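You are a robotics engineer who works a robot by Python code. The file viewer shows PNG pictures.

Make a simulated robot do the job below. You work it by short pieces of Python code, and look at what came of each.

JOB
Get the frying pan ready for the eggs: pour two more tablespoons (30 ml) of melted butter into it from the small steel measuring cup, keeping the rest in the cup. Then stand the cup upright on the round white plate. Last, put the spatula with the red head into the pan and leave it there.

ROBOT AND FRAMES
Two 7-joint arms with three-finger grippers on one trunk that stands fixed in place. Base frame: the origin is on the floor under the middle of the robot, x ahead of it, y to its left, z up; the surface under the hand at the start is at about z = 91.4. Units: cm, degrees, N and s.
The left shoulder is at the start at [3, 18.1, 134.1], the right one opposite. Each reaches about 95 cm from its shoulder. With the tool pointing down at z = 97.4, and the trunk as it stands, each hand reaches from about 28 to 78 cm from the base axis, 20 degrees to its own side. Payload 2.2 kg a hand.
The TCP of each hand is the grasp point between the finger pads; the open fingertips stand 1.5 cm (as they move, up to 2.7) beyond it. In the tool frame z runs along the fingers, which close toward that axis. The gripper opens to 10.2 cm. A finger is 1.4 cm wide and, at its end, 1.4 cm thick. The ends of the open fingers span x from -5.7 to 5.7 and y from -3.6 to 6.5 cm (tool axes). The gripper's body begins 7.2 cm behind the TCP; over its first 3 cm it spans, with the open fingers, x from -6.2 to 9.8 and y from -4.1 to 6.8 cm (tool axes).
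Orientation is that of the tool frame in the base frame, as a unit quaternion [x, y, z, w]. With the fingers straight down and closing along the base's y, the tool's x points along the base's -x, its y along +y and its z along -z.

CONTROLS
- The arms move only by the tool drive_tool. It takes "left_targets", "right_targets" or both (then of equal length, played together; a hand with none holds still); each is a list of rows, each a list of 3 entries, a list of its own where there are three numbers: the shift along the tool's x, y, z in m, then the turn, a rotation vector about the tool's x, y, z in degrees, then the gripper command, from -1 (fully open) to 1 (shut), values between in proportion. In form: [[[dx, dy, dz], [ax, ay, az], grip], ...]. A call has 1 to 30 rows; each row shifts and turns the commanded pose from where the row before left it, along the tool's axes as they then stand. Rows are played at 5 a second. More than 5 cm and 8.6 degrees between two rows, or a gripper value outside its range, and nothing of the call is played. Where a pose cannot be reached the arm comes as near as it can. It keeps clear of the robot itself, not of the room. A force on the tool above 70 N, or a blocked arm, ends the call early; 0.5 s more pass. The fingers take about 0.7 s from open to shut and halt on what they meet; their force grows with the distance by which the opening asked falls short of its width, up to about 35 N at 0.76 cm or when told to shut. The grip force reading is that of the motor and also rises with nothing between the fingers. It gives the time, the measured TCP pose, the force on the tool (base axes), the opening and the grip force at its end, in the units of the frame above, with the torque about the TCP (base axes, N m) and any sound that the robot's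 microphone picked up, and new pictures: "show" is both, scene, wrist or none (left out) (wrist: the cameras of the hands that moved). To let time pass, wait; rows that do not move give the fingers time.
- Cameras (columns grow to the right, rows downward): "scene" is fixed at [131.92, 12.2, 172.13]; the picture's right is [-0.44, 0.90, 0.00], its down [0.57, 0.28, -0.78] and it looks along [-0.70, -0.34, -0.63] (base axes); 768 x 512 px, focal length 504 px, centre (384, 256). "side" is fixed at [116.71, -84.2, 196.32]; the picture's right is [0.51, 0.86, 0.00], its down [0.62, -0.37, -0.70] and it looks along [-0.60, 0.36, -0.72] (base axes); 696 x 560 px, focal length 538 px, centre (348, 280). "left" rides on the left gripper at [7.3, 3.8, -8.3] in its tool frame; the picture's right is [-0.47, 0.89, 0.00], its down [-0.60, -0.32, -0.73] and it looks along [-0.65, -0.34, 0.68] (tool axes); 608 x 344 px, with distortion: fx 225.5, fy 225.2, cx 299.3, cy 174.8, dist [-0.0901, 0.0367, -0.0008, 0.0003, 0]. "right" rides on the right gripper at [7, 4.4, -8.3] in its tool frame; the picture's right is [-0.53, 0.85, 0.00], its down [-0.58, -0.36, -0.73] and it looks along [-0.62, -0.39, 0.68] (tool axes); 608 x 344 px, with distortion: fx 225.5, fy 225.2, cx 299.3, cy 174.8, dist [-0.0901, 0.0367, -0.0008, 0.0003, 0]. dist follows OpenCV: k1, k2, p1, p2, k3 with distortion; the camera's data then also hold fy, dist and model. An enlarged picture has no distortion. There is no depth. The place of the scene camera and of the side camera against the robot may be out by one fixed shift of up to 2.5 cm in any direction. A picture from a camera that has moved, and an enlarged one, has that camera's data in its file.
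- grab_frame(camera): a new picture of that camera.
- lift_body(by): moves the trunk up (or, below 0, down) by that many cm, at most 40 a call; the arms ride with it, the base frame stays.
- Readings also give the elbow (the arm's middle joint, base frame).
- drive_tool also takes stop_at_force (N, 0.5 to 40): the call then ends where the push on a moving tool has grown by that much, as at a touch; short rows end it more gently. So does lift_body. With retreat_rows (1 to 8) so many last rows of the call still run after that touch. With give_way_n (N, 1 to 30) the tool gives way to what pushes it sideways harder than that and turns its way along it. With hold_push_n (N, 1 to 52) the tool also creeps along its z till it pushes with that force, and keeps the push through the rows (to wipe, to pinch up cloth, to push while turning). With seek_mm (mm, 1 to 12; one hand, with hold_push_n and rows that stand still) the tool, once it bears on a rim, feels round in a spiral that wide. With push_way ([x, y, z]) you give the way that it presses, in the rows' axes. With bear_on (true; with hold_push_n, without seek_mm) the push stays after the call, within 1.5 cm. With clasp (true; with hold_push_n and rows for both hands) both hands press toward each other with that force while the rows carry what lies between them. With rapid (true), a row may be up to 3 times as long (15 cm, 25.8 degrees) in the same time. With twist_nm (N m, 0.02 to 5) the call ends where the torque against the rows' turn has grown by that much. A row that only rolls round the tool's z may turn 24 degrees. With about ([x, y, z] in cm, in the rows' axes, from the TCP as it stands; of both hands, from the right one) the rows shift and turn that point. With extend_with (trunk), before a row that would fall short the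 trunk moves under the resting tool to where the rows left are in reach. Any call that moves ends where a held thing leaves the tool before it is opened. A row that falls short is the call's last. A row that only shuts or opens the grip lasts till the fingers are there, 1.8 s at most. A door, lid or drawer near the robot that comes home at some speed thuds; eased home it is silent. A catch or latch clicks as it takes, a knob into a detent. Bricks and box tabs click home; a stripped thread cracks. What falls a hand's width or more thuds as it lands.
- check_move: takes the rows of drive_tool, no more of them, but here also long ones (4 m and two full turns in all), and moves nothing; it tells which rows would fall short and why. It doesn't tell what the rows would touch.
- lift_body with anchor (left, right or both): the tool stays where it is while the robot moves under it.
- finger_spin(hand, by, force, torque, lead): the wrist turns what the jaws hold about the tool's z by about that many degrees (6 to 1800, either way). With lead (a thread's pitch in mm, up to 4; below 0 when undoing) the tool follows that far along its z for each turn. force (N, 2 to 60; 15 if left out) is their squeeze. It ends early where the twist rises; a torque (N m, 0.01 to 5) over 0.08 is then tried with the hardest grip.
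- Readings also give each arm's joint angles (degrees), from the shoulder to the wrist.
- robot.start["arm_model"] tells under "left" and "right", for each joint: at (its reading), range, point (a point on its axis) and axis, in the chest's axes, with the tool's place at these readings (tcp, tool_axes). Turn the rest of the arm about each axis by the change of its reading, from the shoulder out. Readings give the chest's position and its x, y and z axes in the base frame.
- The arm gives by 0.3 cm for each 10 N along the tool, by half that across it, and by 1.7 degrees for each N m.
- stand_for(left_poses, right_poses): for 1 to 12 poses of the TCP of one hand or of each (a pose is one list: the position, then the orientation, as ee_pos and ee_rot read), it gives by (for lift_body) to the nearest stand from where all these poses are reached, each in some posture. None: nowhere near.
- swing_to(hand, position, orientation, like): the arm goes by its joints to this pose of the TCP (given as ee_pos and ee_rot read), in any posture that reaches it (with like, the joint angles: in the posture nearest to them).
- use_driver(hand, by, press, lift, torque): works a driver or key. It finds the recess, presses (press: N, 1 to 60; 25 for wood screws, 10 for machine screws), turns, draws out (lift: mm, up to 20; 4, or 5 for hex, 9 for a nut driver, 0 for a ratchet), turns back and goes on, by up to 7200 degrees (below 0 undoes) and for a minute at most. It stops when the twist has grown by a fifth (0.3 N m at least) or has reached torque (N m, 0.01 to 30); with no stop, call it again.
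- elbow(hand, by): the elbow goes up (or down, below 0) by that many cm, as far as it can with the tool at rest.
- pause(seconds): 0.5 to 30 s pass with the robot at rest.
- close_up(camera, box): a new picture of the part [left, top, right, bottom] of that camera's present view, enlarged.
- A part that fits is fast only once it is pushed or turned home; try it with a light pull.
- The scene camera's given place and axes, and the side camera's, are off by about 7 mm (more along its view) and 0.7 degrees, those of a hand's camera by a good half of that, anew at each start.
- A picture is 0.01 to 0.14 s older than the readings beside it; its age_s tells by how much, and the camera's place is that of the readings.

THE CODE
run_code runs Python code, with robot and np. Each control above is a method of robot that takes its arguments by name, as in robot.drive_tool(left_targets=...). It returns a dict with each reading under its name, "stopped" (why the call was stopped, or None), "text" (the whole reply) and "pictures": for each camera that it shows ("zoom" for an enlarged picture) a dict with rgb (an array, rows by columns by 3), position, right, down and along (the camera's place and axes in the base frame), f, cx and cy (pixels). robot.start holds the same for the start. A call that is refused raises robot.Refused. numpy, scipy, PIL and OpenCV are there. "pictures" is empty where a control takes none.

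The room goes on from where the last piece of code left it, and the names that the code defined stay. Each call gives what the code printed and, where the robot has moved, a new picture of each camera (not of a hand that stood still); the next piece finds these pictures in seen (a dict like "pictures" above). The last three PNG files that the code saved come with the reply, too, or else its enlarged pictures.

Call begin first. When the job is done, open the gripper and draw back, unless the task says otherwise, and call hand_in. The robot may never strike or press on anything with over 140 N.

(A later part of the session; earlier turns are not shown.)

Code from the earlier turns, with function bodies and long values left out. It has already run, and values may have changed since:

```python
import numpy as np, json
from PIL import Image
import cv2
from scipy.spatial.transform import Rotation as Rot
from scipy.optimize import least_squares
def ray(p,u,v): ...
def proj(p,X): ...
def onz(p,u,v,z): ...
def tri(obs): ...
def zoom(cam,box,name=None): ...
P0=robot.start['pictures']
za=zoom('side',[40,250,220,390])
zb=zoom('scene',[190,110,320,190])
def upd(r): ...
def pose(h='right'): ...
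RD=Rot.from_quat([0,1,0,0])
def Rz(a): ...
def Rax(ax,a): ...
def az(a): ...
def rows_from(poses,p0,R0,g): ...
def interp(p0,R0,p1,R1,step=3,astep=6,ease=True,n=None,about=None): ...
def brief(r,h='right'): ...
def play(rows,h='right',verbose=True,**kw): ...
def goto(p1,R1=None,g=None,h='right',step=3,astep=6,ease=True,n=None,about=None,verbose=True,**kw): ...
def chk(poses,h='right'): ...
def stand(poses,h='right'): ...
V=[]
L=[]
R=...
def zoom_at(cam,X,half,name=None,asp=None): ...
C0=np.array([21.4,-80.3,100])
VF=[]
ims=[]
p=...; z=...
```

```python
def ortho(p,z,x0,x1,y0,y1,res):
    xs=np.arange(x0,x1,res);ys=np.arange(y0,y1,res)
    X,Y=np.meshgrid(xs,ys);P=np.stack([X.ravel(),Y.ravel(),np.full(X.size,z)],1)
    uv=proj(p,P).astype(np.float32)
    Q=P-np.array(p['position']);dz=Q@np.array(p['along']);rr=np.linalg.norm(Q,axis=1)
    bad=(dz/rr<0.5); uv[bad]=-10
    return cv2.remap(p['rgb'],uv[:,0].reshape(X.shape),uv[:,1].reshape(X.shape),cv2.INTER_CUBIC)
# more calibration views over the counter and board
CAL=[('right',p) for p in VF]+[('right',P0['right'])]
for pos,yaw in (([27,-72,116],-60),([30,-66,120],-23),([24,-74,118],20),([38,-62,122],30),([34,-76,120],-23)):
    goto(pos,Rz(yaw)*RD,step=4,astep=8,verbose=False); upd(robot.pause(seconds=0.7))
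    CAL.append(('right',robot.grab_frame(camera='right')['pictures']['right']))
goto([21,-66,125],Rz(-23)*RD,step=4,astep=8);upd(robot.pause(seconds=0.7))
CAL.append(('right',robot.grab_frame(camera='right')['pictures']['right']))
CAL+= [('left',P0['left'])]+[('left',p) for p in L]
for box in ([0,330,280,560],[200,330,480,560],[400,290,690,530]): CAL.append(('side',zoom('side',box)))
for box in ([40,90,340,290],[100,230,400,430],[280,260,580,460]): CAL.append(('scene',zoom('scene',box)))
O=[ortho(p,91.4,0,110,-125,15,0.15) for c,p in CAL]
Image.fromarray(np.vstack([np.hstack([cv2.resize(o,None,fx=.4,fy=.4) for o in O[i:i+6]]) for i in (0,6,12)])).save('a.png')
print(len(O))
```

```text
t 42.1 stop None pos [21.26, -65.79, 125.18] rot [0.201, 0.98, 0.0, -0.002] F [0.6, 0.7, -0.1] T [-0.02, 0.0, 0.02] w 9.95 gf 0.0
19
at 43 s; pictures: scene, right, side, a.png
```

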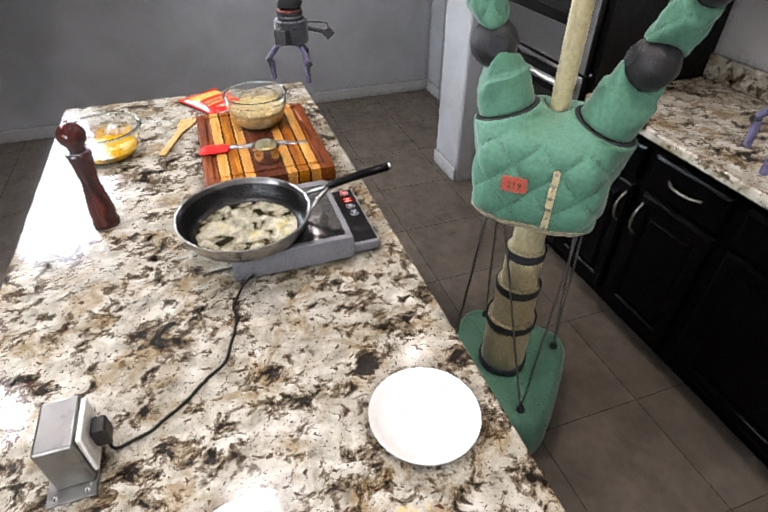

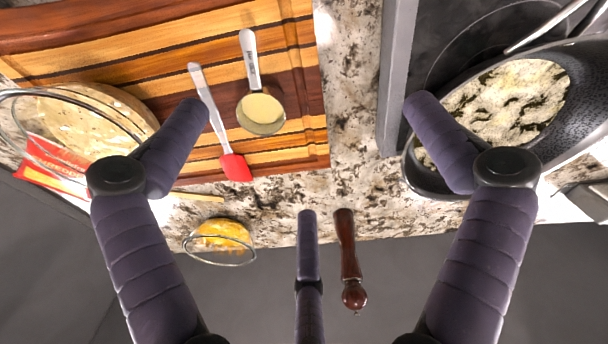

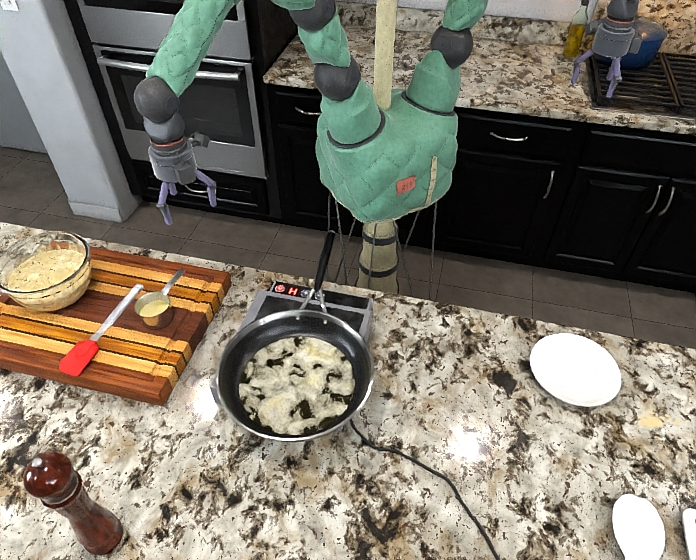

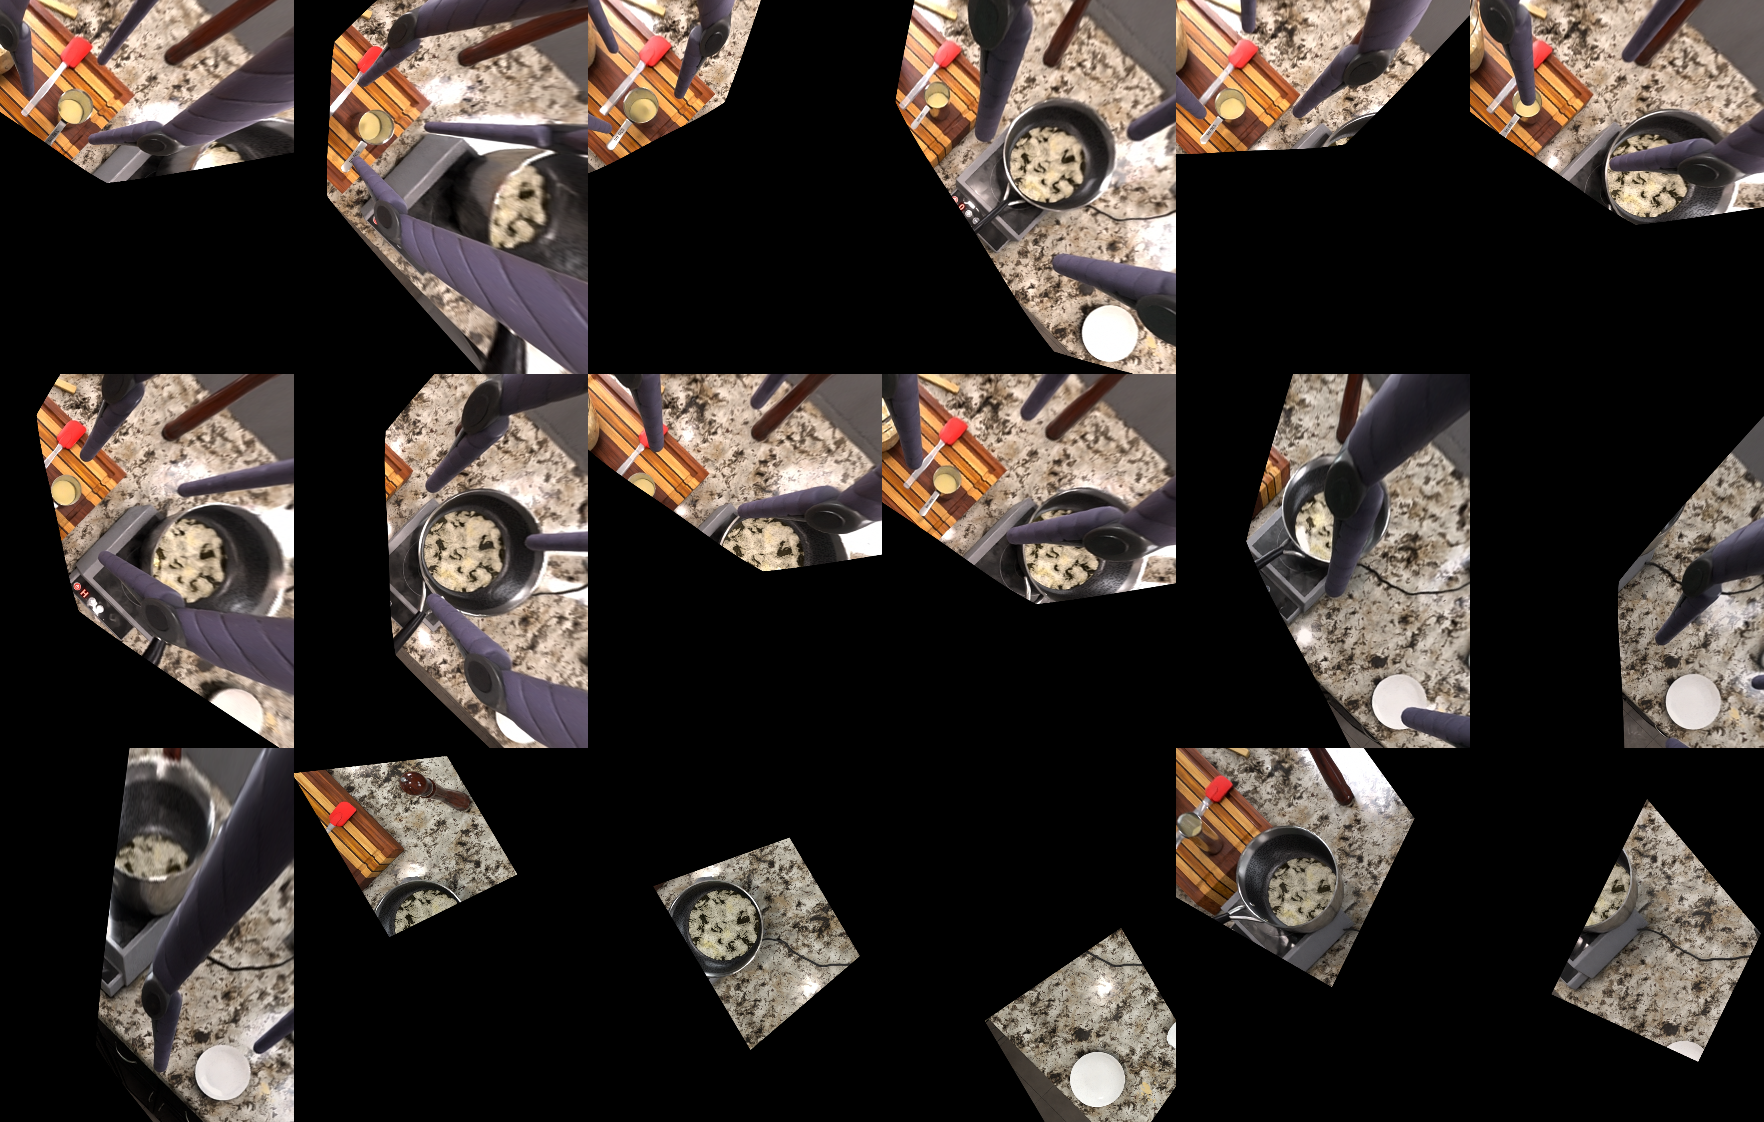

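```python
sift=cv2.SIFT_create(contrastThreshold=0.02)
F=[]
for (c,p),o in zip(CAL,O):
    g=cv2.cvtColor(o,cv2.COLOR_RGB2GRAY); m=cv2.erode((o.max(2)>0).astype(np.uint8),np.ones((15,15),np.uint8))
    k,d=sift.detectAndCompute(g,m); xy=np.array([q.pt for q in k])*0.15+[0,-125]
    uv=proj(p,np.c_[xy,np.full(len(xy),91.4)]); F.append((xy,uv,d))
def nrm(p,uv):
    K=np.array([[p['f'],0,p['cx']],[0,p.get('fy',p['f']),p['cy']],[0,0,1.]])
    D=np.array(p['dist'],float) if p.get('dist') is not None else np.zeros(5)
    xy=cv2.undistortPointsIter(np.array(uv,float).reshape(-1,1,2),K,D,None,None,(3,100,1e-9))[:,0]
    return np.c_[xy,np.ones(len(xy))]
M=[]
bf=cv2.BFMatcher()
for i in range(len(CAL)):
  for j in range(i+1,len(CAL)):
    if CAL[i][0]==CAL[j][0] and CAL[i][0] in('side','scene'): continue
    mm=[a for a,b in bf.knnMatch(F[i][2],F[j][2],k=2) if a.distance<0.7*b.distance]
    a=np.array([m.queryIdx for m in mm],int);b=np.array([m.trainIdx for m in mm],int)
    if len(a)<6: continue
    ok=np.linalg.norm(F[i][0][a]-F[j][0][b],axis=1)<5
    a,b=a[ok],b[ok]
    if len(a)>=6: M.append((i,j,nrm(CAL[i][1],F[i][1][a]),nrm(CAL[j][1],F[j][1][b])))
print([(i,j,len(a)) for i,j,a,b in M])
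names=['right','left','side','scene']
def axes(p): return np.stack([p['right'],p['down'],p['along']],1).astype(float)
def corr(p,x):
    A=axes(p); U,_,Vt=np.linalg.svd(A); A=U@Vt
    return np.array(p['position'])+A@x[:3], A@Rot.from_rotvec(np.radians(x[3:6])).as_matrix()
def resid(x,full=False):
    cams=[corr(p,x[6*names.index(c):6*names.index(c)+6]) for c,p in CAL]; out=[]
    for i,j,a,b in M:
        P=[]
        for k,n in((i,a),(j,b)):
            o,A=cams[k];d=n@A.T;P.append(o+d*((x[24]-o[2])/d[:,2])[:,None])
        out.append((P[0]-P[1])[:,:2]/0.15)
    out=np.concatenate(out)
    if full: return out
    pr=np.r_[x[:3]/.3,x[3:6]/.4,x[6:9]/.3,x[9:12]/.4,x[12:15]/2,x[15:18]/.7,x[18:21]/2,x[21:24]/.7,(x[24]-91.4)/.3]
    return np.r_[out.ravel(),pr]
x=np.zeros(25);x[24]=91.4
for fs in (10,3,1): x=least_squares(resid,x,loss='cauchy',f_scale=fs).x
e=np.linalg.norm(resid(x,True),axis=1)*.15
print(x[:24].reshape(4,6),x[24],np.percentile(e,[25,50,75,90]))
XC={n:x[6*i:6*i+6].copy() for i,n in enumerate(names)}
def fix(p,c):
    o,A=corr(p,XC[c]);q=dict(p);q['position']=o;q['right'],q['down'],q['along']=A.T;return q
ims=[]
for k in range(4):
    ims.append(cv2.resize(zoom('side',[255,270,345,320])['rgb'],(360,200))); robot.pause(seconds=0.6)
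Image.fromarray(np.hstack(ims)).save('a.png')
```

```text
[(0, 1, 64), (0, 2, 29), (0, 3, 36), (0, 4, 79), (0, 5, 122), (0, 6, 139), (0, 7, 39), (0, 8, 99), (0, 9, 114), (0, 10, 15), (0, 13, 30), (0, 16, 33), (1, 2, 18), (1, 3, 15), (1, 4, 41), (1, 5, 58), (1, 6, 140), (1, 7, 57), (1, 8, 62), (1, 9, 62), (1, 10, 18), (1, 13, 15), (1, 16, 35), (2, 3, 18), (2, 4, 70), (2, 5, 45), (2, 6, 62), (2, 7, 72), (2, 8, 48), (2, 9, 40), (2, 13, 63), (2, 16, 46), (3, 4, 43), (3, 5, 90), (3, 6, 63), (3, 7, 130), (3, 8, 48), (3, 9, 109), (3, 10, 291), (3, 11, 161), (3, 12, 143), (3, 13, 13), (3, 14, 47), (3, 15, 135), (3, 16, 9), (3, 17, 105), (3, 18, 177), (4, 5, 217), (4, 6, 110), (4, 7, 137), (4, 8, 208), (4, 9, 128), (4, 10, 45), (4, 13, 87), (4, 14, 13), (4, 16, 100), (4, 17, 36), (5, 6, 168), (5, 7, 224), (5, 8, 289), (5, 9, 467), (5, 10, 62), (5, 11, 8), (5, 13, 59), (5, 16, 69), (5, 17, 10), (6, 7, 114), (6, 8, 213), (6, 9, 179), (6, 10, 25), (6, 12, 10), (6, 13, 53), (6, 14, 13), (6, 15, 6), (6, 16, 66), (6, 17, 6), (6, 18, 7), (7, 8, 255), (7, 9, 178), (7, 10, 118), (7, 11, 32), (7, 12, 78), (7, 13, 67), (7, 14, 7), (7, 15, 52), (7, 16, 97), (7, 17, 47), (7, 18, 69), (8, 9, 192), (8, 10, 34), (8, 13, 100), (8, 14, 15), (8, 16, 112), (8, 17, 21), (9, 10, 40), (9, 13, 39), (9, 16, 48), (10, 11, 304), (10, 12, 231), (10, 13, 6), (10, 14, 84), (10, 15, 179), (10, 17, 162), (10, 18, 190), (11, 12, 146), (11, 14, 166), (11, 15, 265), (11, 16, 19), (11, 17, 301), (11, 18, 293), (12, 14, 11), (12, 15, 110), (12, 17, 73), (12, 18, 112), (13, 16, 253), (13, 17, 148), (14, 16, 102), (14, 17, 624), (14, 18, 207), (15, 17, 419), (15, 18, 413)]
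[[-0.32 -3.38  3.4  -0.24  0.08 -0.39]
 [-0.05 -2.92  2.45 -0.1   0.06 -0.45]
 [ 0.95  3.43  4.82 -0.1   0.17  0.  ]
 [ 1.25  4.67  2.53  0.09  0.3   0.04]] 87.31805423435698 [0.06 0.12 0.24 0.56]
at 45 s; pictures: scene, side, a.png
```

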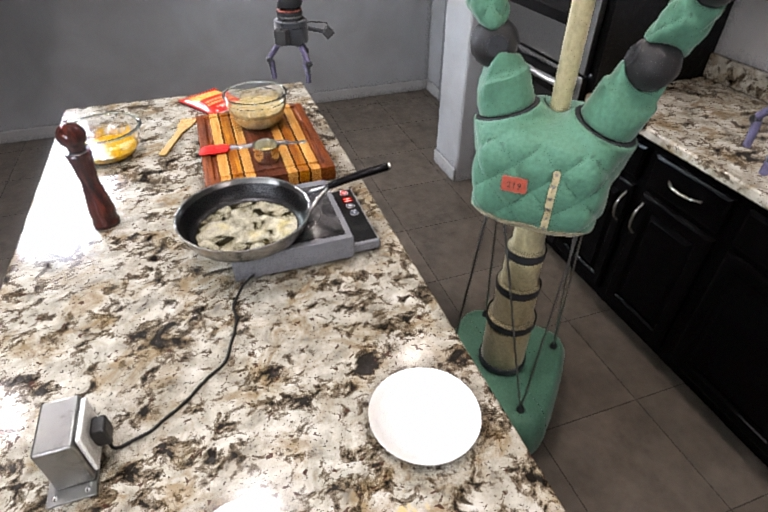

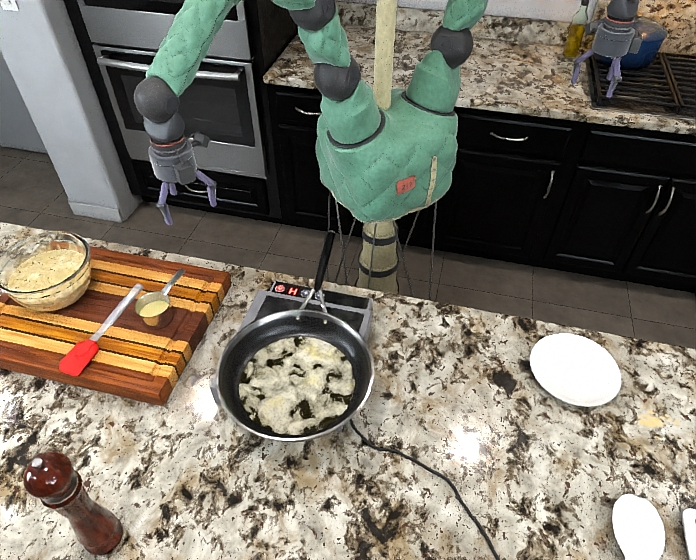

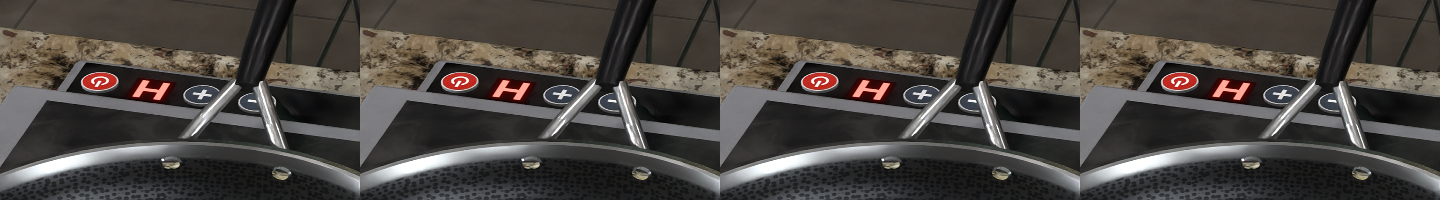

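```python
x=np.zeros(25);x[24]=91.4
for fs in (10,3,1,1,0.7):
    w=1/np.sqrt(1+(np.linalg.norm(resid(x,True),axis=1)/fs)**2)
    def f2(y):
        xx=np.r_[y,91.4]; r=resid(xx); n=len(w)*2
        return np.r_[r[:n]*np.repeat(w,2)*0.3,r[n:]]
    x=np.r_[least_squares(f2,x[:24]).x,91.4]
e=np.linalg.norm(resid(x,True),axis=1)*.15
print(x[:24].reshape(4,6),x[24],np.percentile(e,[25,50,75,90]))
XC={n:x[6*i:6*i+6].copy() for i,n in enumerate(names)}
for n,p in (('right',P0['right']),('left',P0['left']),('side',P0['side']),('scene',P0['scene'])): print(n,fix(p,n)['position']-p['position'])
Vc=[fix(p,'right') for p in V]
rimpts=[[(192,185),(398,190),(295,80),(290,295)],[(233,195),(482,185),(360,89),(350,286)],[(228,230),(475,222),(350,129),(350,326)],[(194,155),(462,160),(328,41),(330,273)]]
def circ_fit(obs,x0):
    def f(x):
        return [np.hypot(*(onz(p,u,v,x[2])[:2]-x[:2]))-x[3] for p,pts in obs for u,v in pts]
    s=least_squares(f,x0,loss='soft_l1',f_scale=0.03);return s.x,np.std(s.fun)
print(circ_fit(list(zip(Vc,rimpts)),[21.4,-80.3,101,3.7]))
zaF,zbF=fix(za,'side'),fix(zb,'scene')
print(circ_fit(list(zip(Vc,rimpts))+[(zaF,[(365,232),(504,205),(445,169),(425,271)]),(zbF,[(365,230),(525,220),(450,187),(440,263)])],[21.4,-80.3,101,3.7]))
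```

```text
[[-0.31 -0.36  0.62 -0.21  0.09 -0.4 ]
 [-0.02  0.07 -0.32 -0.11  0.05 -0.46]
 [ 1.    0.59  1.85 -0.1   0.15 -0.  ]
 [ 1.26  1.52 -0.1   0.09  0.3   0.03]] 91.4 [0.06 0.12 0.24 0.56]
right [ 0.01 -0.37 -0.68]
left [-0.17  0.07  0.27]
side [-0.24  1.31 -1.73]
scene [ 0.37  1.58 -1.12]
(array([ 22.37, -79.08, 101.82,   3.94]), np.float64(0.08057709522207128))
(array([ 22.42, -79.13, 101.56,   4.  ]), np.float64(0.13368362481495386))
at 45 s; pictures: none, as the robot has not moved
```

```python
from scipy.ndimage import map_coordinates, gaussian_filter1d, gaussian_filter
def circ(c,r,th,Rc=None):
    P=np.stack([r*np.cos(th),r*np.sin(th),0*th],1)
    if Rc is not None: P=Rc.apply(P)
    return P+np.array(c)
def samp(img,uv):
    return np.stack([map_coordinates(img[...,k].astype(float),[uv[...,1]-0.0,uv[...,0]-0.0],order=1,mode='nearest') for k in range(3)],-1)
def polar(p,c,rs,th,Rc=None):
    return np.stack([samp(p['rgb'],proj(p,circ(c,r,th,Rc))) for r in rs],0)
th=np.radians(np.arange(0,360,0.5))
rows=[]
RF=[]
for p,pts in zip(Vc,rimpts):
    P=np.array([onz(p,u,v,101.7) for u,v in pts])
    s=least_squares(lambda x:np.hypot(*(P[:,:2]-x[:2]).T)-x[2],[22,-79,4]).x
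    c=np.r_[s[:2],101.7];r0=s[2]
    for it in range(3):
        rs=r0+np.arange(-.25,.25,.01); im=polar(p,c,rs,th)
        sat=(im[...,0]-im[...,2])/(im[...,0]+im[...,2]+20)
        g=gaussian_filter(sat,(2,2),order=(1,0),mode='nearest'); k=g.argmax(0); Q=circ(c,1,th)-c
        P=c+Q*rs[k][:,None]
        s=least_squares(lambda x:np.hypot(*(P[:,:2]-x[:2]).T)-x[2],np.r_[c[:2],r0],loss='cauchy',f_scale=.02); c=np.r_[s.x[:2],101.7];r0=s.x[2]
    print(c,r0,np.median(abs(s.fun)),p['position']); RF.append((c,r0))
    rows.append(polar(p,c,r0+np.arange(-.6,.3,.01),th))
Image.fromarray(np.vstack(rows).astype(np.uint8)).resize((1440,720)).save('a.png')
Image.fromarray(V[1]['rgb'][60:310,210:510]).resize((1200,1000),Image.BICUBIC).save('b.png')
```

```text
[ 22.4  -79.13 101.7 ] 3.982736177769628 0.009995509427473737 [ 16.67 -71.41 125.88]
[ 22.24 -79.11 101.7 ] 3.9734946474754715 0.010125511170029577 [ 13.55 -69.67 117.55]
[ 22.49 -79.04 101.7 ] 3.998979976014 0.01014022767298317 [  9.72 -81.24 117.67]
[ 22.36 -79.21 101.7 ] 3.9857639916804986 0.010042686138810764 [ 26.79 -69.47 117.71]
at 45 s; pictures: a.png, b.png
```

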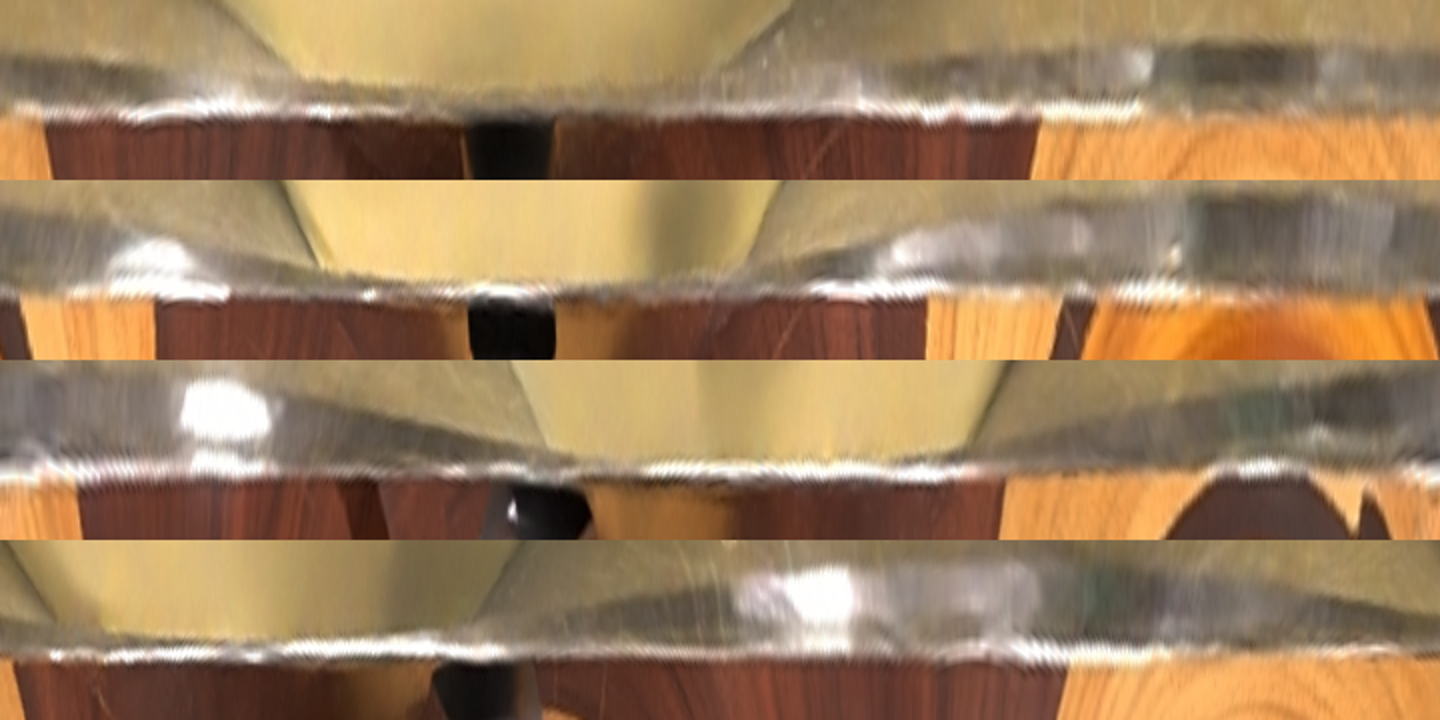

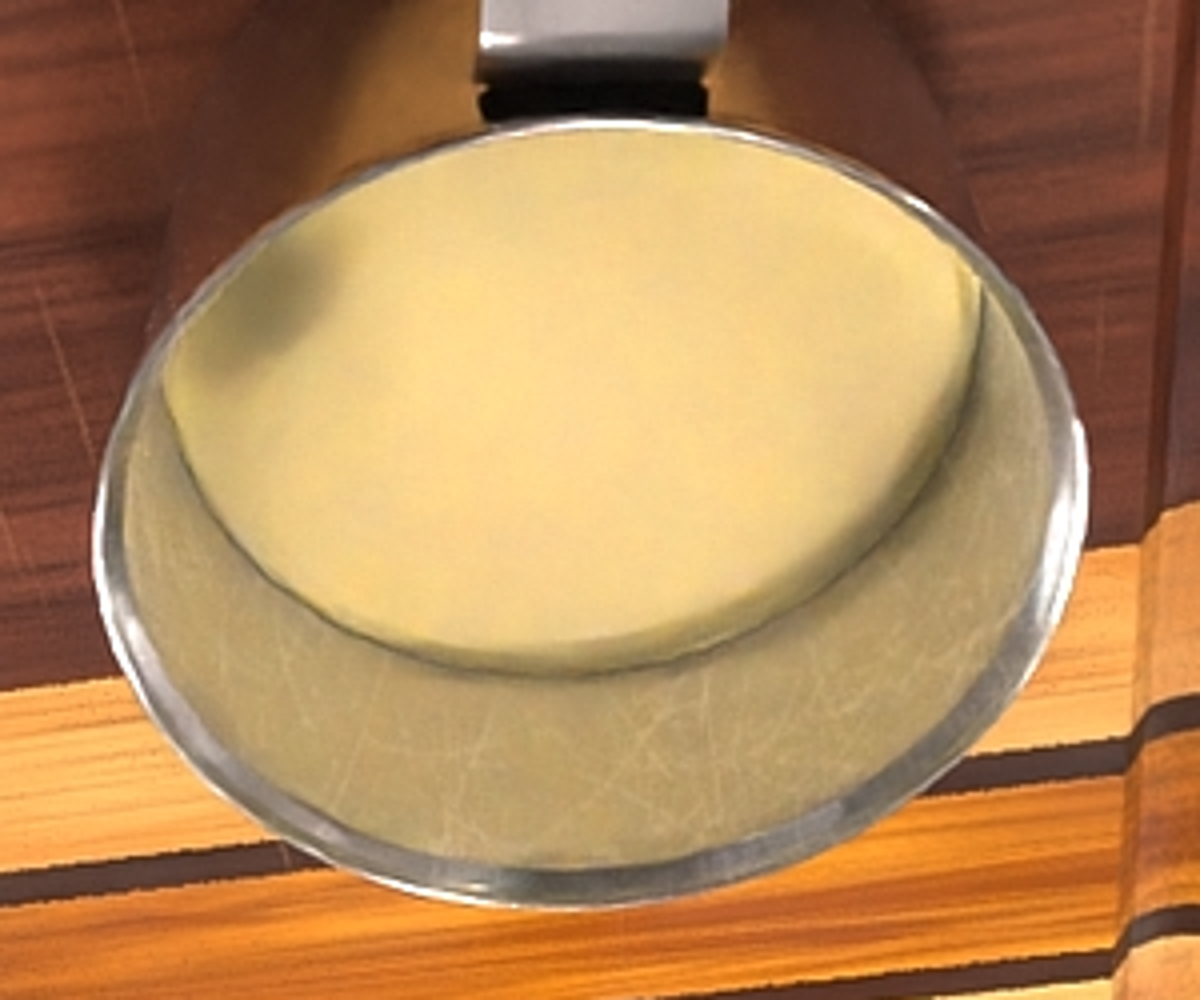

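```python
def wall(p,c,ds,th,rfun,Rc=None):
    up=np.array([0,0,1.]) if Rc is None else Rc.apply([0,0,1.])
    return np.stack([samp(p['rgb'],proj(p,circ(np.array(c)-d*up,rfun(d),th,Rc))) for d in ds],0)
rows=[]
for p,(c,r0) in zip(Vc,RF):
    a0=np.degrees(np.arctan2(*(c-p['position'])[1::-1]))
    t=np.radians(a0+np.arange(-100,100,.5)); ds=np.arange(0,4,.02)
    im=wall(p,c,ds,t,lambda d:3.88-0.06*d); rows.append(im)
    lum=gaussian_filter(im.mean(2),(1.5,2)); g=gaussian_filter(im.mean(2),(2,2),order=(2,0))
    sl=slice(80,170); k=g[sl].argmax(0)+80
    uv=np.array([proj(p,circ(c-[0,0,ds[kk]],3.88-.06*ds[kk],np.array([tt])))[0] for kk,tt in zip(k,t)])[30:-30]
    def f(x): return [np.hypot(*(onz(p,u,v,101.7-x[0])[:2]-c[:2]))-x[1] for u,v in uv]
    s=least_squares(f,[2.4,3.7],loss='cauchy',f_scale=.02); print('depth,r',s.x.round(3),np.median(abs(s.fun)),np.median(ds[k]))
Image.fromarray(np.vstack([np.hstack(rows[:2]),np.hstack(rows[2:])]).astype(np.uint8)).resize((1200,600)).save('a.png')
zs=fix(zoom('scene',[240,125,315,175],'b.png'),'scene'); zd=fix(zoom('side',[120,260,200,335],'c.png'),'side')
print(zs['f'],zd['f'])
```

```text
depth,r [2.88 3.63] 0.00940973598930639 3.08
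depth,r [2.82 3.59] 0.009107831746566042 3.0
depth,r [2.85 3.6 ] 0.008061931247561605 3.02
depth,r [2.87 3.61] 0.010422206472128659 3.02
5158.7 4016.5
at 45 s; pictures: a.png, b.png, c.png
```

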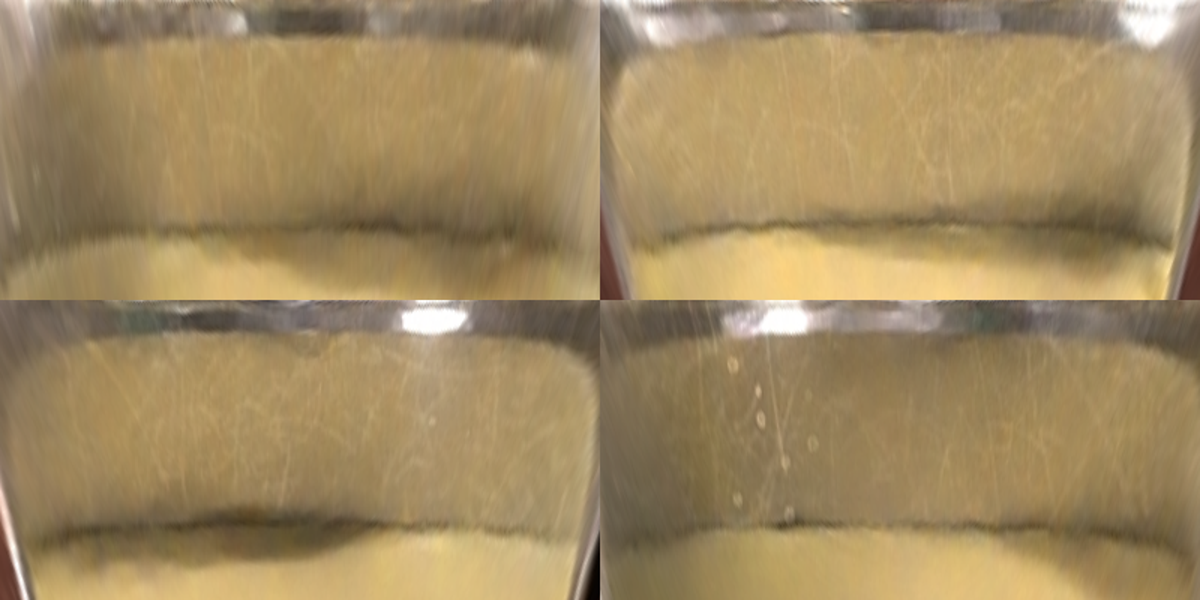

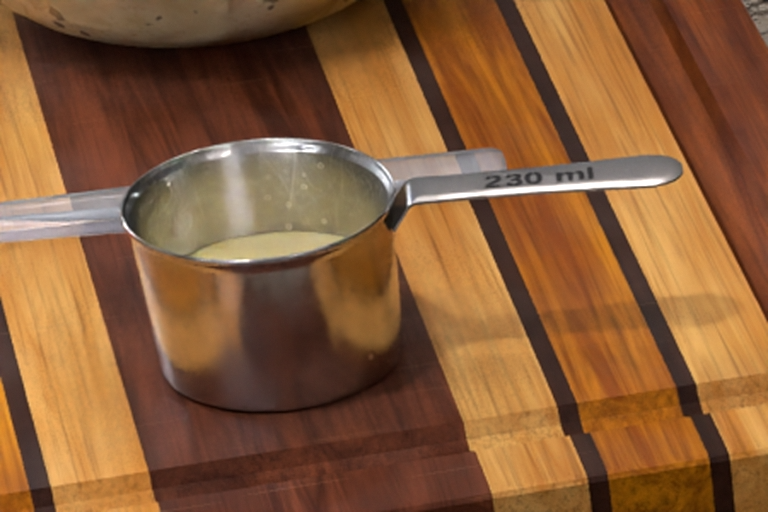

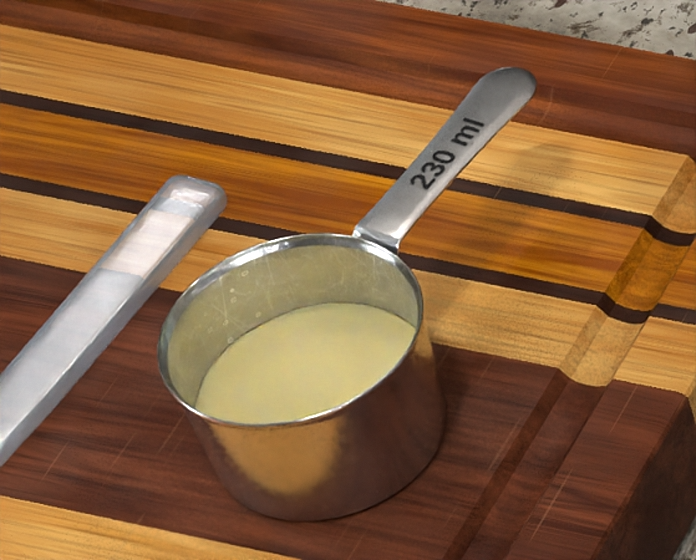

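```python
def fitc(p,pts,z,c0=None):
    P=np.array([onz(p,u,v,z) for u,v in pts])
    s=least_squares(lambda x:np.hypot(*(P[:,:2]-x[:2]).T)-x[2],np.r_[P[:,:2].mean(0),4]);return s.x,np.abs(s.fun).max()
rs_,e=fitc(zs,[(121,211),(397,193),(270,138),(245,265),(150,172),(380,162),(140,244),(360,238)],101.7);print(rs_,e)
rd_,e=fitc(zd,[(158,352),(424,305),(322,233),(258,427),(200,278),(395,252),(180,403),(385,382)],101.7);print(rd_,e)
for p,c,pts in ((zs,rs_,[(170,386),(200,404),(260,412),(330,402),(380,380),(399,360)]),(zd,rd_,[(240,503),(270,517),(310,521),(370,508),(420,474),(442,440)])):
    def f(x): return [np.hypot(*(onz(p,u,v,x[0])[:2]-c[:2]))-x[1] for u,v in pts]
    s=least_squares(f,[96,3.4]);print('base z,r',s.x,s.fun)
# silhouette radius vs. height
for p,c,pts in ((zs,rs_,[(133,250),(146,300),(158,350),(400,300),(401,340)]),(zd,rd_,[(192,425),(215,468),(437,370),(443,410)])):
    for u,v in pts:
        o,d=ray(p,u,v);t=((c[:2]-o[:2])@d[:2])/(d[:2]@d[:2]);X=o+t*d;print((u,v),round(X[2],2),round(np.hypot(*(X[:2]-c[:2])),2))
VFc=[fix(p,'right') for p in VF]
print('tip',tri([(zs,683,170),(zd,522,69),(VFc[2],148,54),(VFc[1],466,409-346)]))
print('root L',tri([(zs,408,180),(zd,357,227),(Vc[1],331,76),(Vc[3],180,137),(Vc[2],470,152)]))
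print('root R',tri([(zs,410,203),(zd,399,243),(Vc[1],390,73),(Vc[3],197,87),(Vc[2],487,193)]))
for p in (VFc[2],VFc[1],zd):
    pass
o1=ortho(VFc[2],101.9,10,30,-86,-66,0.03);o2=ortho(zd,101.9,10,30,-86,-66,0.03)
Image.fromarray(np.hstack([o1,o2])).save('a.png')
```

```text
[ 22.7  -78.78   4.05] 0.08578247547322881
[ 22.6  -79.13   4.  ] 0.037397421357804994
base z,r [96.71  3.6 ] [ 0.04  0.08  0.02 -0.04 -0.04 -0.06]
base z,r [96.68  3.58] [ 0.03  0.01 -0.    0.02 -0.01 -0.04]
(133, 250) 100.63 3.83
(146, 300) 98.99 3.71
(158, 350) 97.33 3.62
(400, 300) 98.06 3.61
(401, 340) 96.74 3.48
(192, 425) 99.35 3.75
(215, 468) 97.19 3.63
(437, 370) 97.91 3.6
(443, 410) 96.06 3.36
tip (array([ 14.87, -69.21, 101.36]), array([0.07, 0.03, 0.08, 0.09]))
root L (array([ 19.11, -76.1 , 101.47]), array([0.11, 0.06, 0.12, 0.14, 0.19]))
root R (array([ 20.41, -75.15, 101.46]), array([0.06, 0.08, 0.11, 0.08, 0.15]))
at 45 s; pictures: a.png
```

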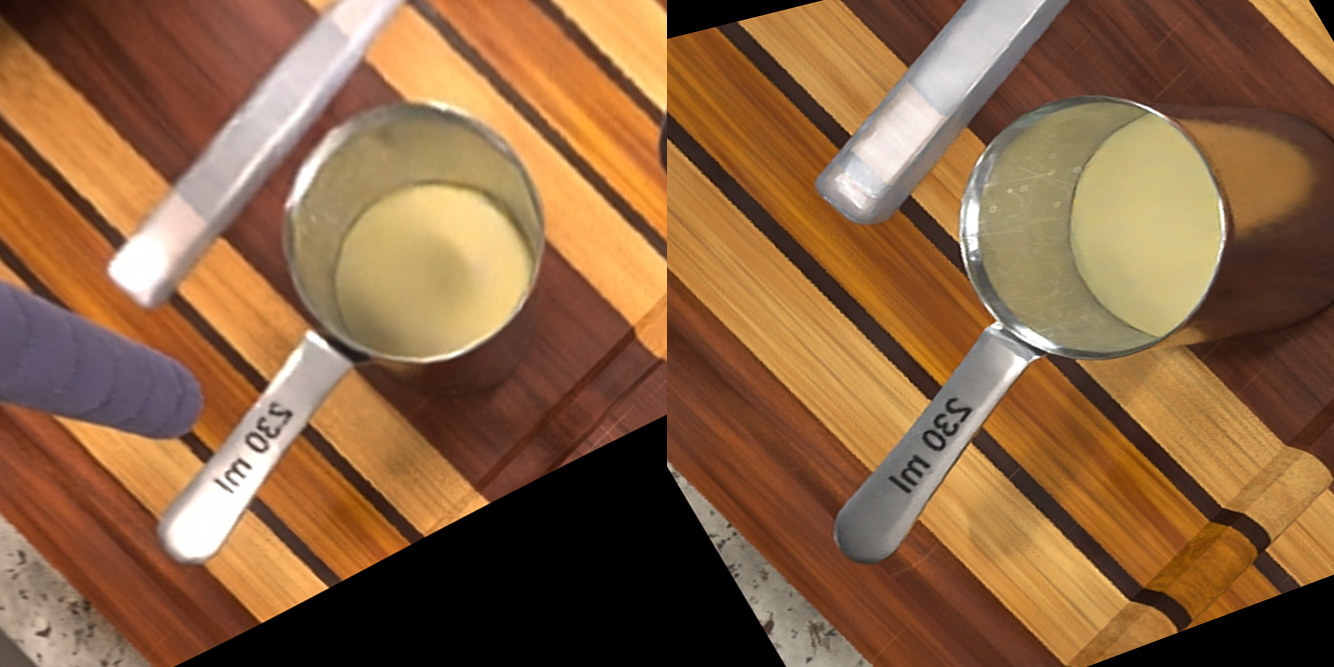

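```python
ims=[];ims2=[]
for g in (-1,-0.57,0.3,0.7,1):
    r=play([[[0,0,0],[0,0,0],g]]*3,verbose=False); print(g,r['right_grip_width'],r['right_grip_force'])
    ims.append(cv2.resize(zoom('scene',[255,5,345,95])['rgb'],(400,400)))
    ims2.append(robot.grab_frame(camera='right')['pictures']['right']['rgb'])
play([[[0,0,0],[0,0,0],-1]]*3)
Image.fromarray(np.hstack(ims)).save('a.png')
Image.fromarray(np.vstack([np.hstack(ims2[1:3]),np.hstack(ims2[3:])])).save('b.png')
for k in range(4):
    r=robot.pause(seconds=5); print([l for l in r['text'].split('\n') if 'right' in l and ('force' in l or 'torque' in l)])
print(r['text'])
```

```text
-1 9.95 0.0
-0.57 7.75 0.2
0.3 3.35 0.0
0.7 1.26 0.0
1 0.0 34.6
t 53.3 stop None pos [21.1, -65.83, 125.15] rot [0.201, 0.98, 0.001, -0.002] F [0.3, -0.3, 0.3] T [0.05, -0.02, 0.01] w 9.97 gf 0.0
['right_contact_force: [0.1, 0.1, 0.5]', 'right_mean force: [0.06, -0.01, 0.01]', 'right_torque: [0.03, 0.0, 0.0]', 'right_grip_force: 0.1']
['right_contact_force: [0.1, 0.4, 0.4]', 'right_mean force: [0.01, -0.06, 0.02]', 'right_torque: [-0.02, 0.01, -0.01]', 'right_grip_force: 0.0']
['right_contact_force: [-0.1, 0.6, 0.1]', 'right_mean force: [0.09, 0.0, -0.01]', 'right_torque: [0.01, 0.02, 0.01]', 'right_grip_force: 0.1']
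['right_contact_force: [1.0, 1.6, -0.3]', 'right_mean force: [0.02, 0.0, -0.05]', 'right_torque: [-0.03, 0.04, 0.04]', 'right_grip_force: 0.0']
t: 73.3
left_ee_pos: [36.05, 39.82, 131.9]
left_ee_rot: [-0.089, 0.996, 0.001, 0.001]
left_contact_force: [-0.3, -0.5, 0.0]
left_mean force: [-0.01, -0.08, 0.0]
left_torque: [0.01, 0.0, -0.02]
left_grip_width: 10.0
left_grip_force: 0.1
left_joint angles: [22.0, 0.8, -6.3, 119.7, -21.6, 59.7, -1.8]
left_elbow: [5.45, 31.75, 169.3]
right_ee_pos: [21.1, -65.83, 125.15]
right_ee_rot: [0.201, 0.98, 0.001, -0.002]
right_contact_force: [1.0, 1.6, -0.3]
right_mean force: [0.02, 0.0, -0.05]
right_torque: [-0.03, 0.04, 0.04]
right_grip_width: 9.97
right_grip_force: 0.0
right_joint angles: [65.8, -0.6, 19.4, 86.8, -9.8, 56.5, -38.4]
right_elbow: [6.96, -38.29, 164.29]
trunk travel left (down, up): [-42.5, 11.5]
chest position: [0.22, -0.07, 133.95]
chest axes: [[1.0, 0.0, -0.0016], [0.0, 1.0, 0.0007], [0.0016, -0.0007, 1.0]]
at 73 s; pictures: scene, side, a.png, b.png
```

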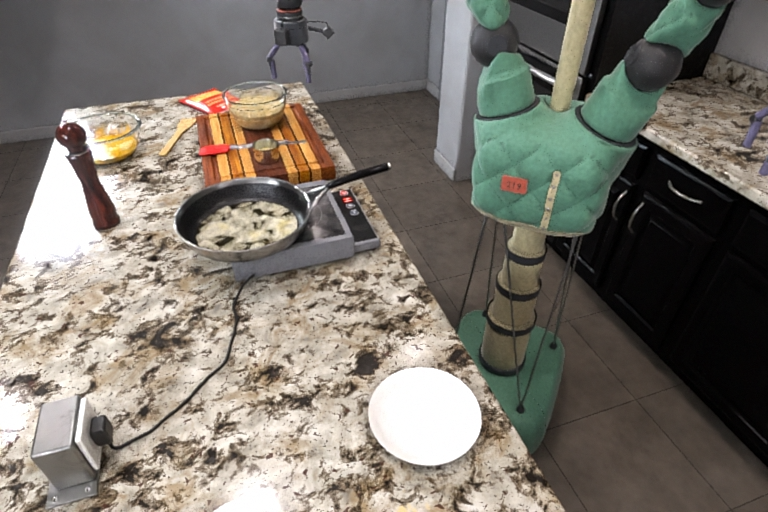

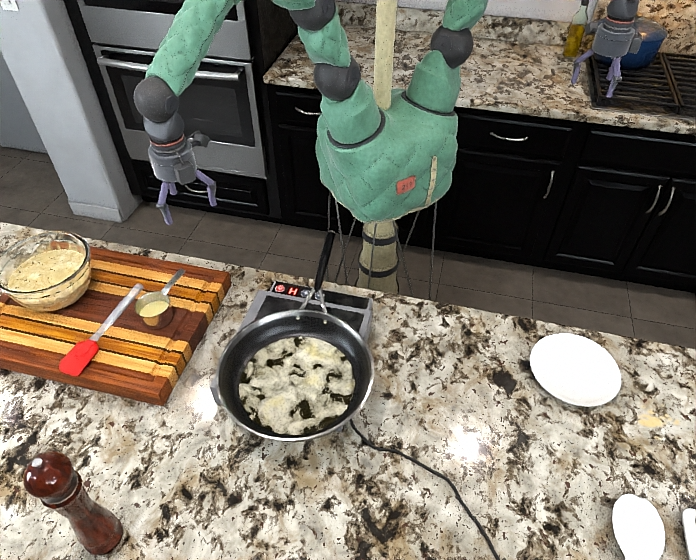

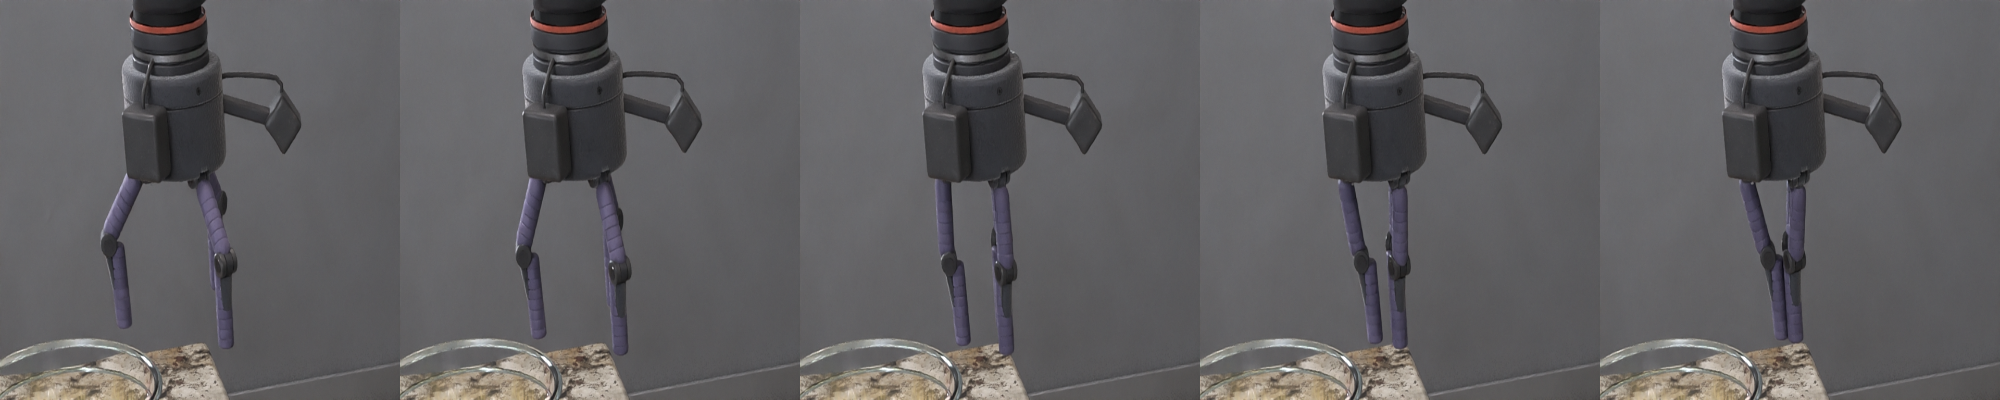

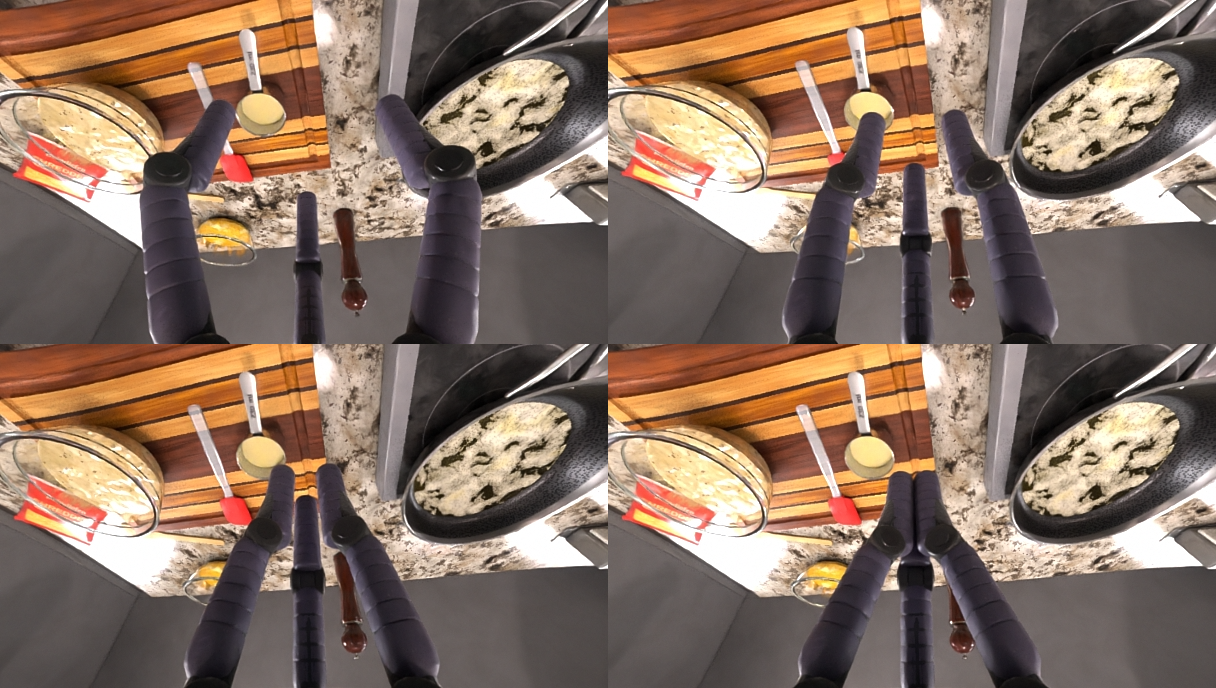

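```python
zp1=fix(zoom('side',[195,220,400,450],'a.png'),'side'); zp2=fix(zoom('scene',[165,140,405,300],'b.png'),'scene'); zq=fix(zoom('side',[515,320,640,420],'c.png'),'side')
print(zp1['rgb'].shape)
```

```text
(560, 696, 3)
at 73 s; pictures: a.png, b.png, c.png
```

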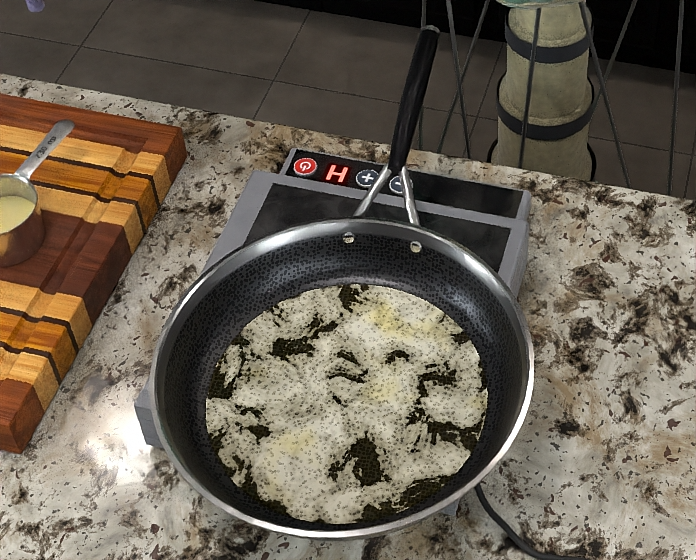

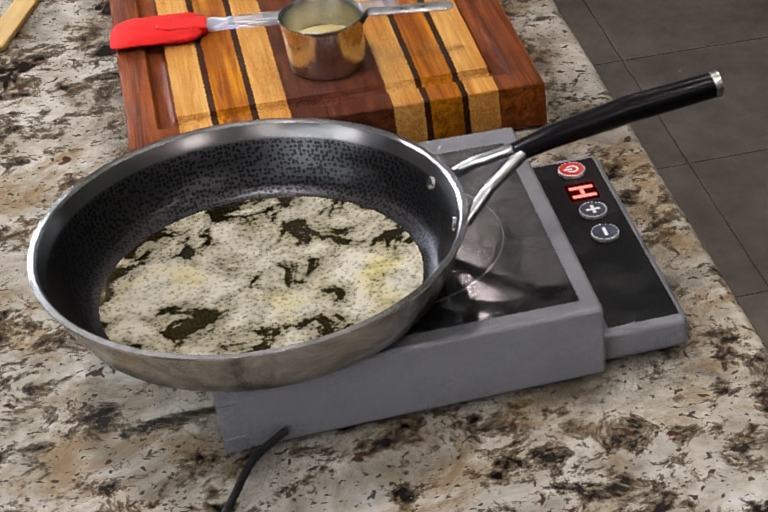

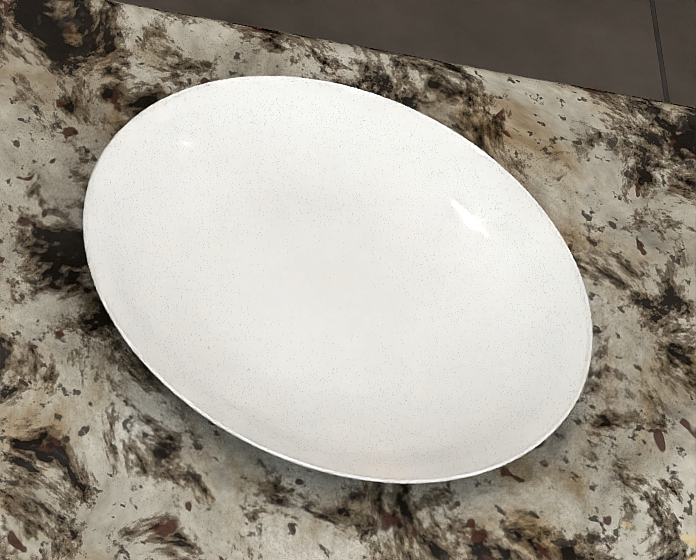

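```python
print('pan rim',circ_fit([(zp1,[(149,400),(535,372),(355,217),(335,540),(200,272),(490,270),(195,495),(480,481)]),(zp2,[(27,268),(468,215),(295,118),(200,360),(100,168),(420,145),(85,336),(400,308)])],[57,-60,103,14]))
print('pan floor',circ_fit([(zp1,[(206,408),(488,390),(355,284),(335,523),(250,320),(450,317),(240,488),(450,478)]),(zp2,[(99,310),(424,262),(290,197),(160,230),(390,217)])],[57,-60,98,10]))
print('foam',tri([(zp1,397,355),(zp2,333,293)]),'handle end',tri([(zp1,431,29),(zp2,718,84)]),'handle root',tri([(zp1,396,170),(zp2,522,150)]))
print('plate',circ_fit([(zq,[(83,222),(593,345),(270,75),(410,483),(150,106),(520,185),(170,390),(540,444)]),(fix(P0['scene'],'scene'),[(368,414),(482,420),(420,366),(430,466)]),(fix(L[0],'left'),[(274,142),(370,138),(322,102),(322,177)]),(fix(L[1],'left'),[(245,163),(336,164),(291,131),(291,196)])],[82,-3,93,8]))
for u,v in((120,2),(690,106)): print('edge',onz(zq,u,v,91.4))
print('edge',onz(zp1,10,76,91.4),onz(zp1,690,200,91.4))
print('board corner',tri([(zp1,181,128),(zp2,545,82)]),tri([(zp1,14,417),(fix(CAL[9][1],'right'),330,167)]))
print('spat end',tri([(zaF,386,142),(zbF,585,198),(Vc[3],65,236)]))
print('spat neck',tri([(zaF,204,360),(zbF,234,241),(Vc[1],163,336)]))
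o1=ortho(zaF,96.8,3,35,-106,-74,0.05);o2=ortho(VFc[0],96.8,3,35,-106,-74,0.05);o3=ortho(VFc[2],96.8,3,35,-106,-74,0.05)
Image.fromarray(np.hstack([o1,o2,o3])).save('a.png')
```

```text
pan rim (array([ 56.7 , -59.73, 103.86,  15.98]), np.float64(0.12639393367971904))
pan floor (array([ 56.84, -59.49,  98.96,  12.07]), np.float64(0.06811231447017299))
foam (array([ 55.66, -53.92,  99.06]), array([0.12, 0.12])) handle end (array([ 28.35, -34.75, 108.04]), array([0.19, 0.19])) handle root (array([ 41.01, -45.81, 105.47]), array([0.21, 0.21]))
plate (array([82.24, -2.24, 93.48, 10.03]), np.float64(0.1010817219564195))
edge [66.49  2.03 91.4 ]
edge [83.49 19.11 91.4 ]
edge [ -6.56 -71.36  91.4 ] [ 49.1  -15.46  91.4 ]
board corner (array([ 16.22, -58.71,  96.15]), array([0.11, 0.11])) (array([ 42.55, -84.99,  96.64]), array([0.22, 0.22]))
spat end (array([  9.9 , -79.68,  97.22]), array([0.08, 0.14, 0.08]))
spat neck (array([ 22.03, -94.01,  97.21]), array([0.13, 0.16, 0.28]))
at 73 s; pictures: a.png
```

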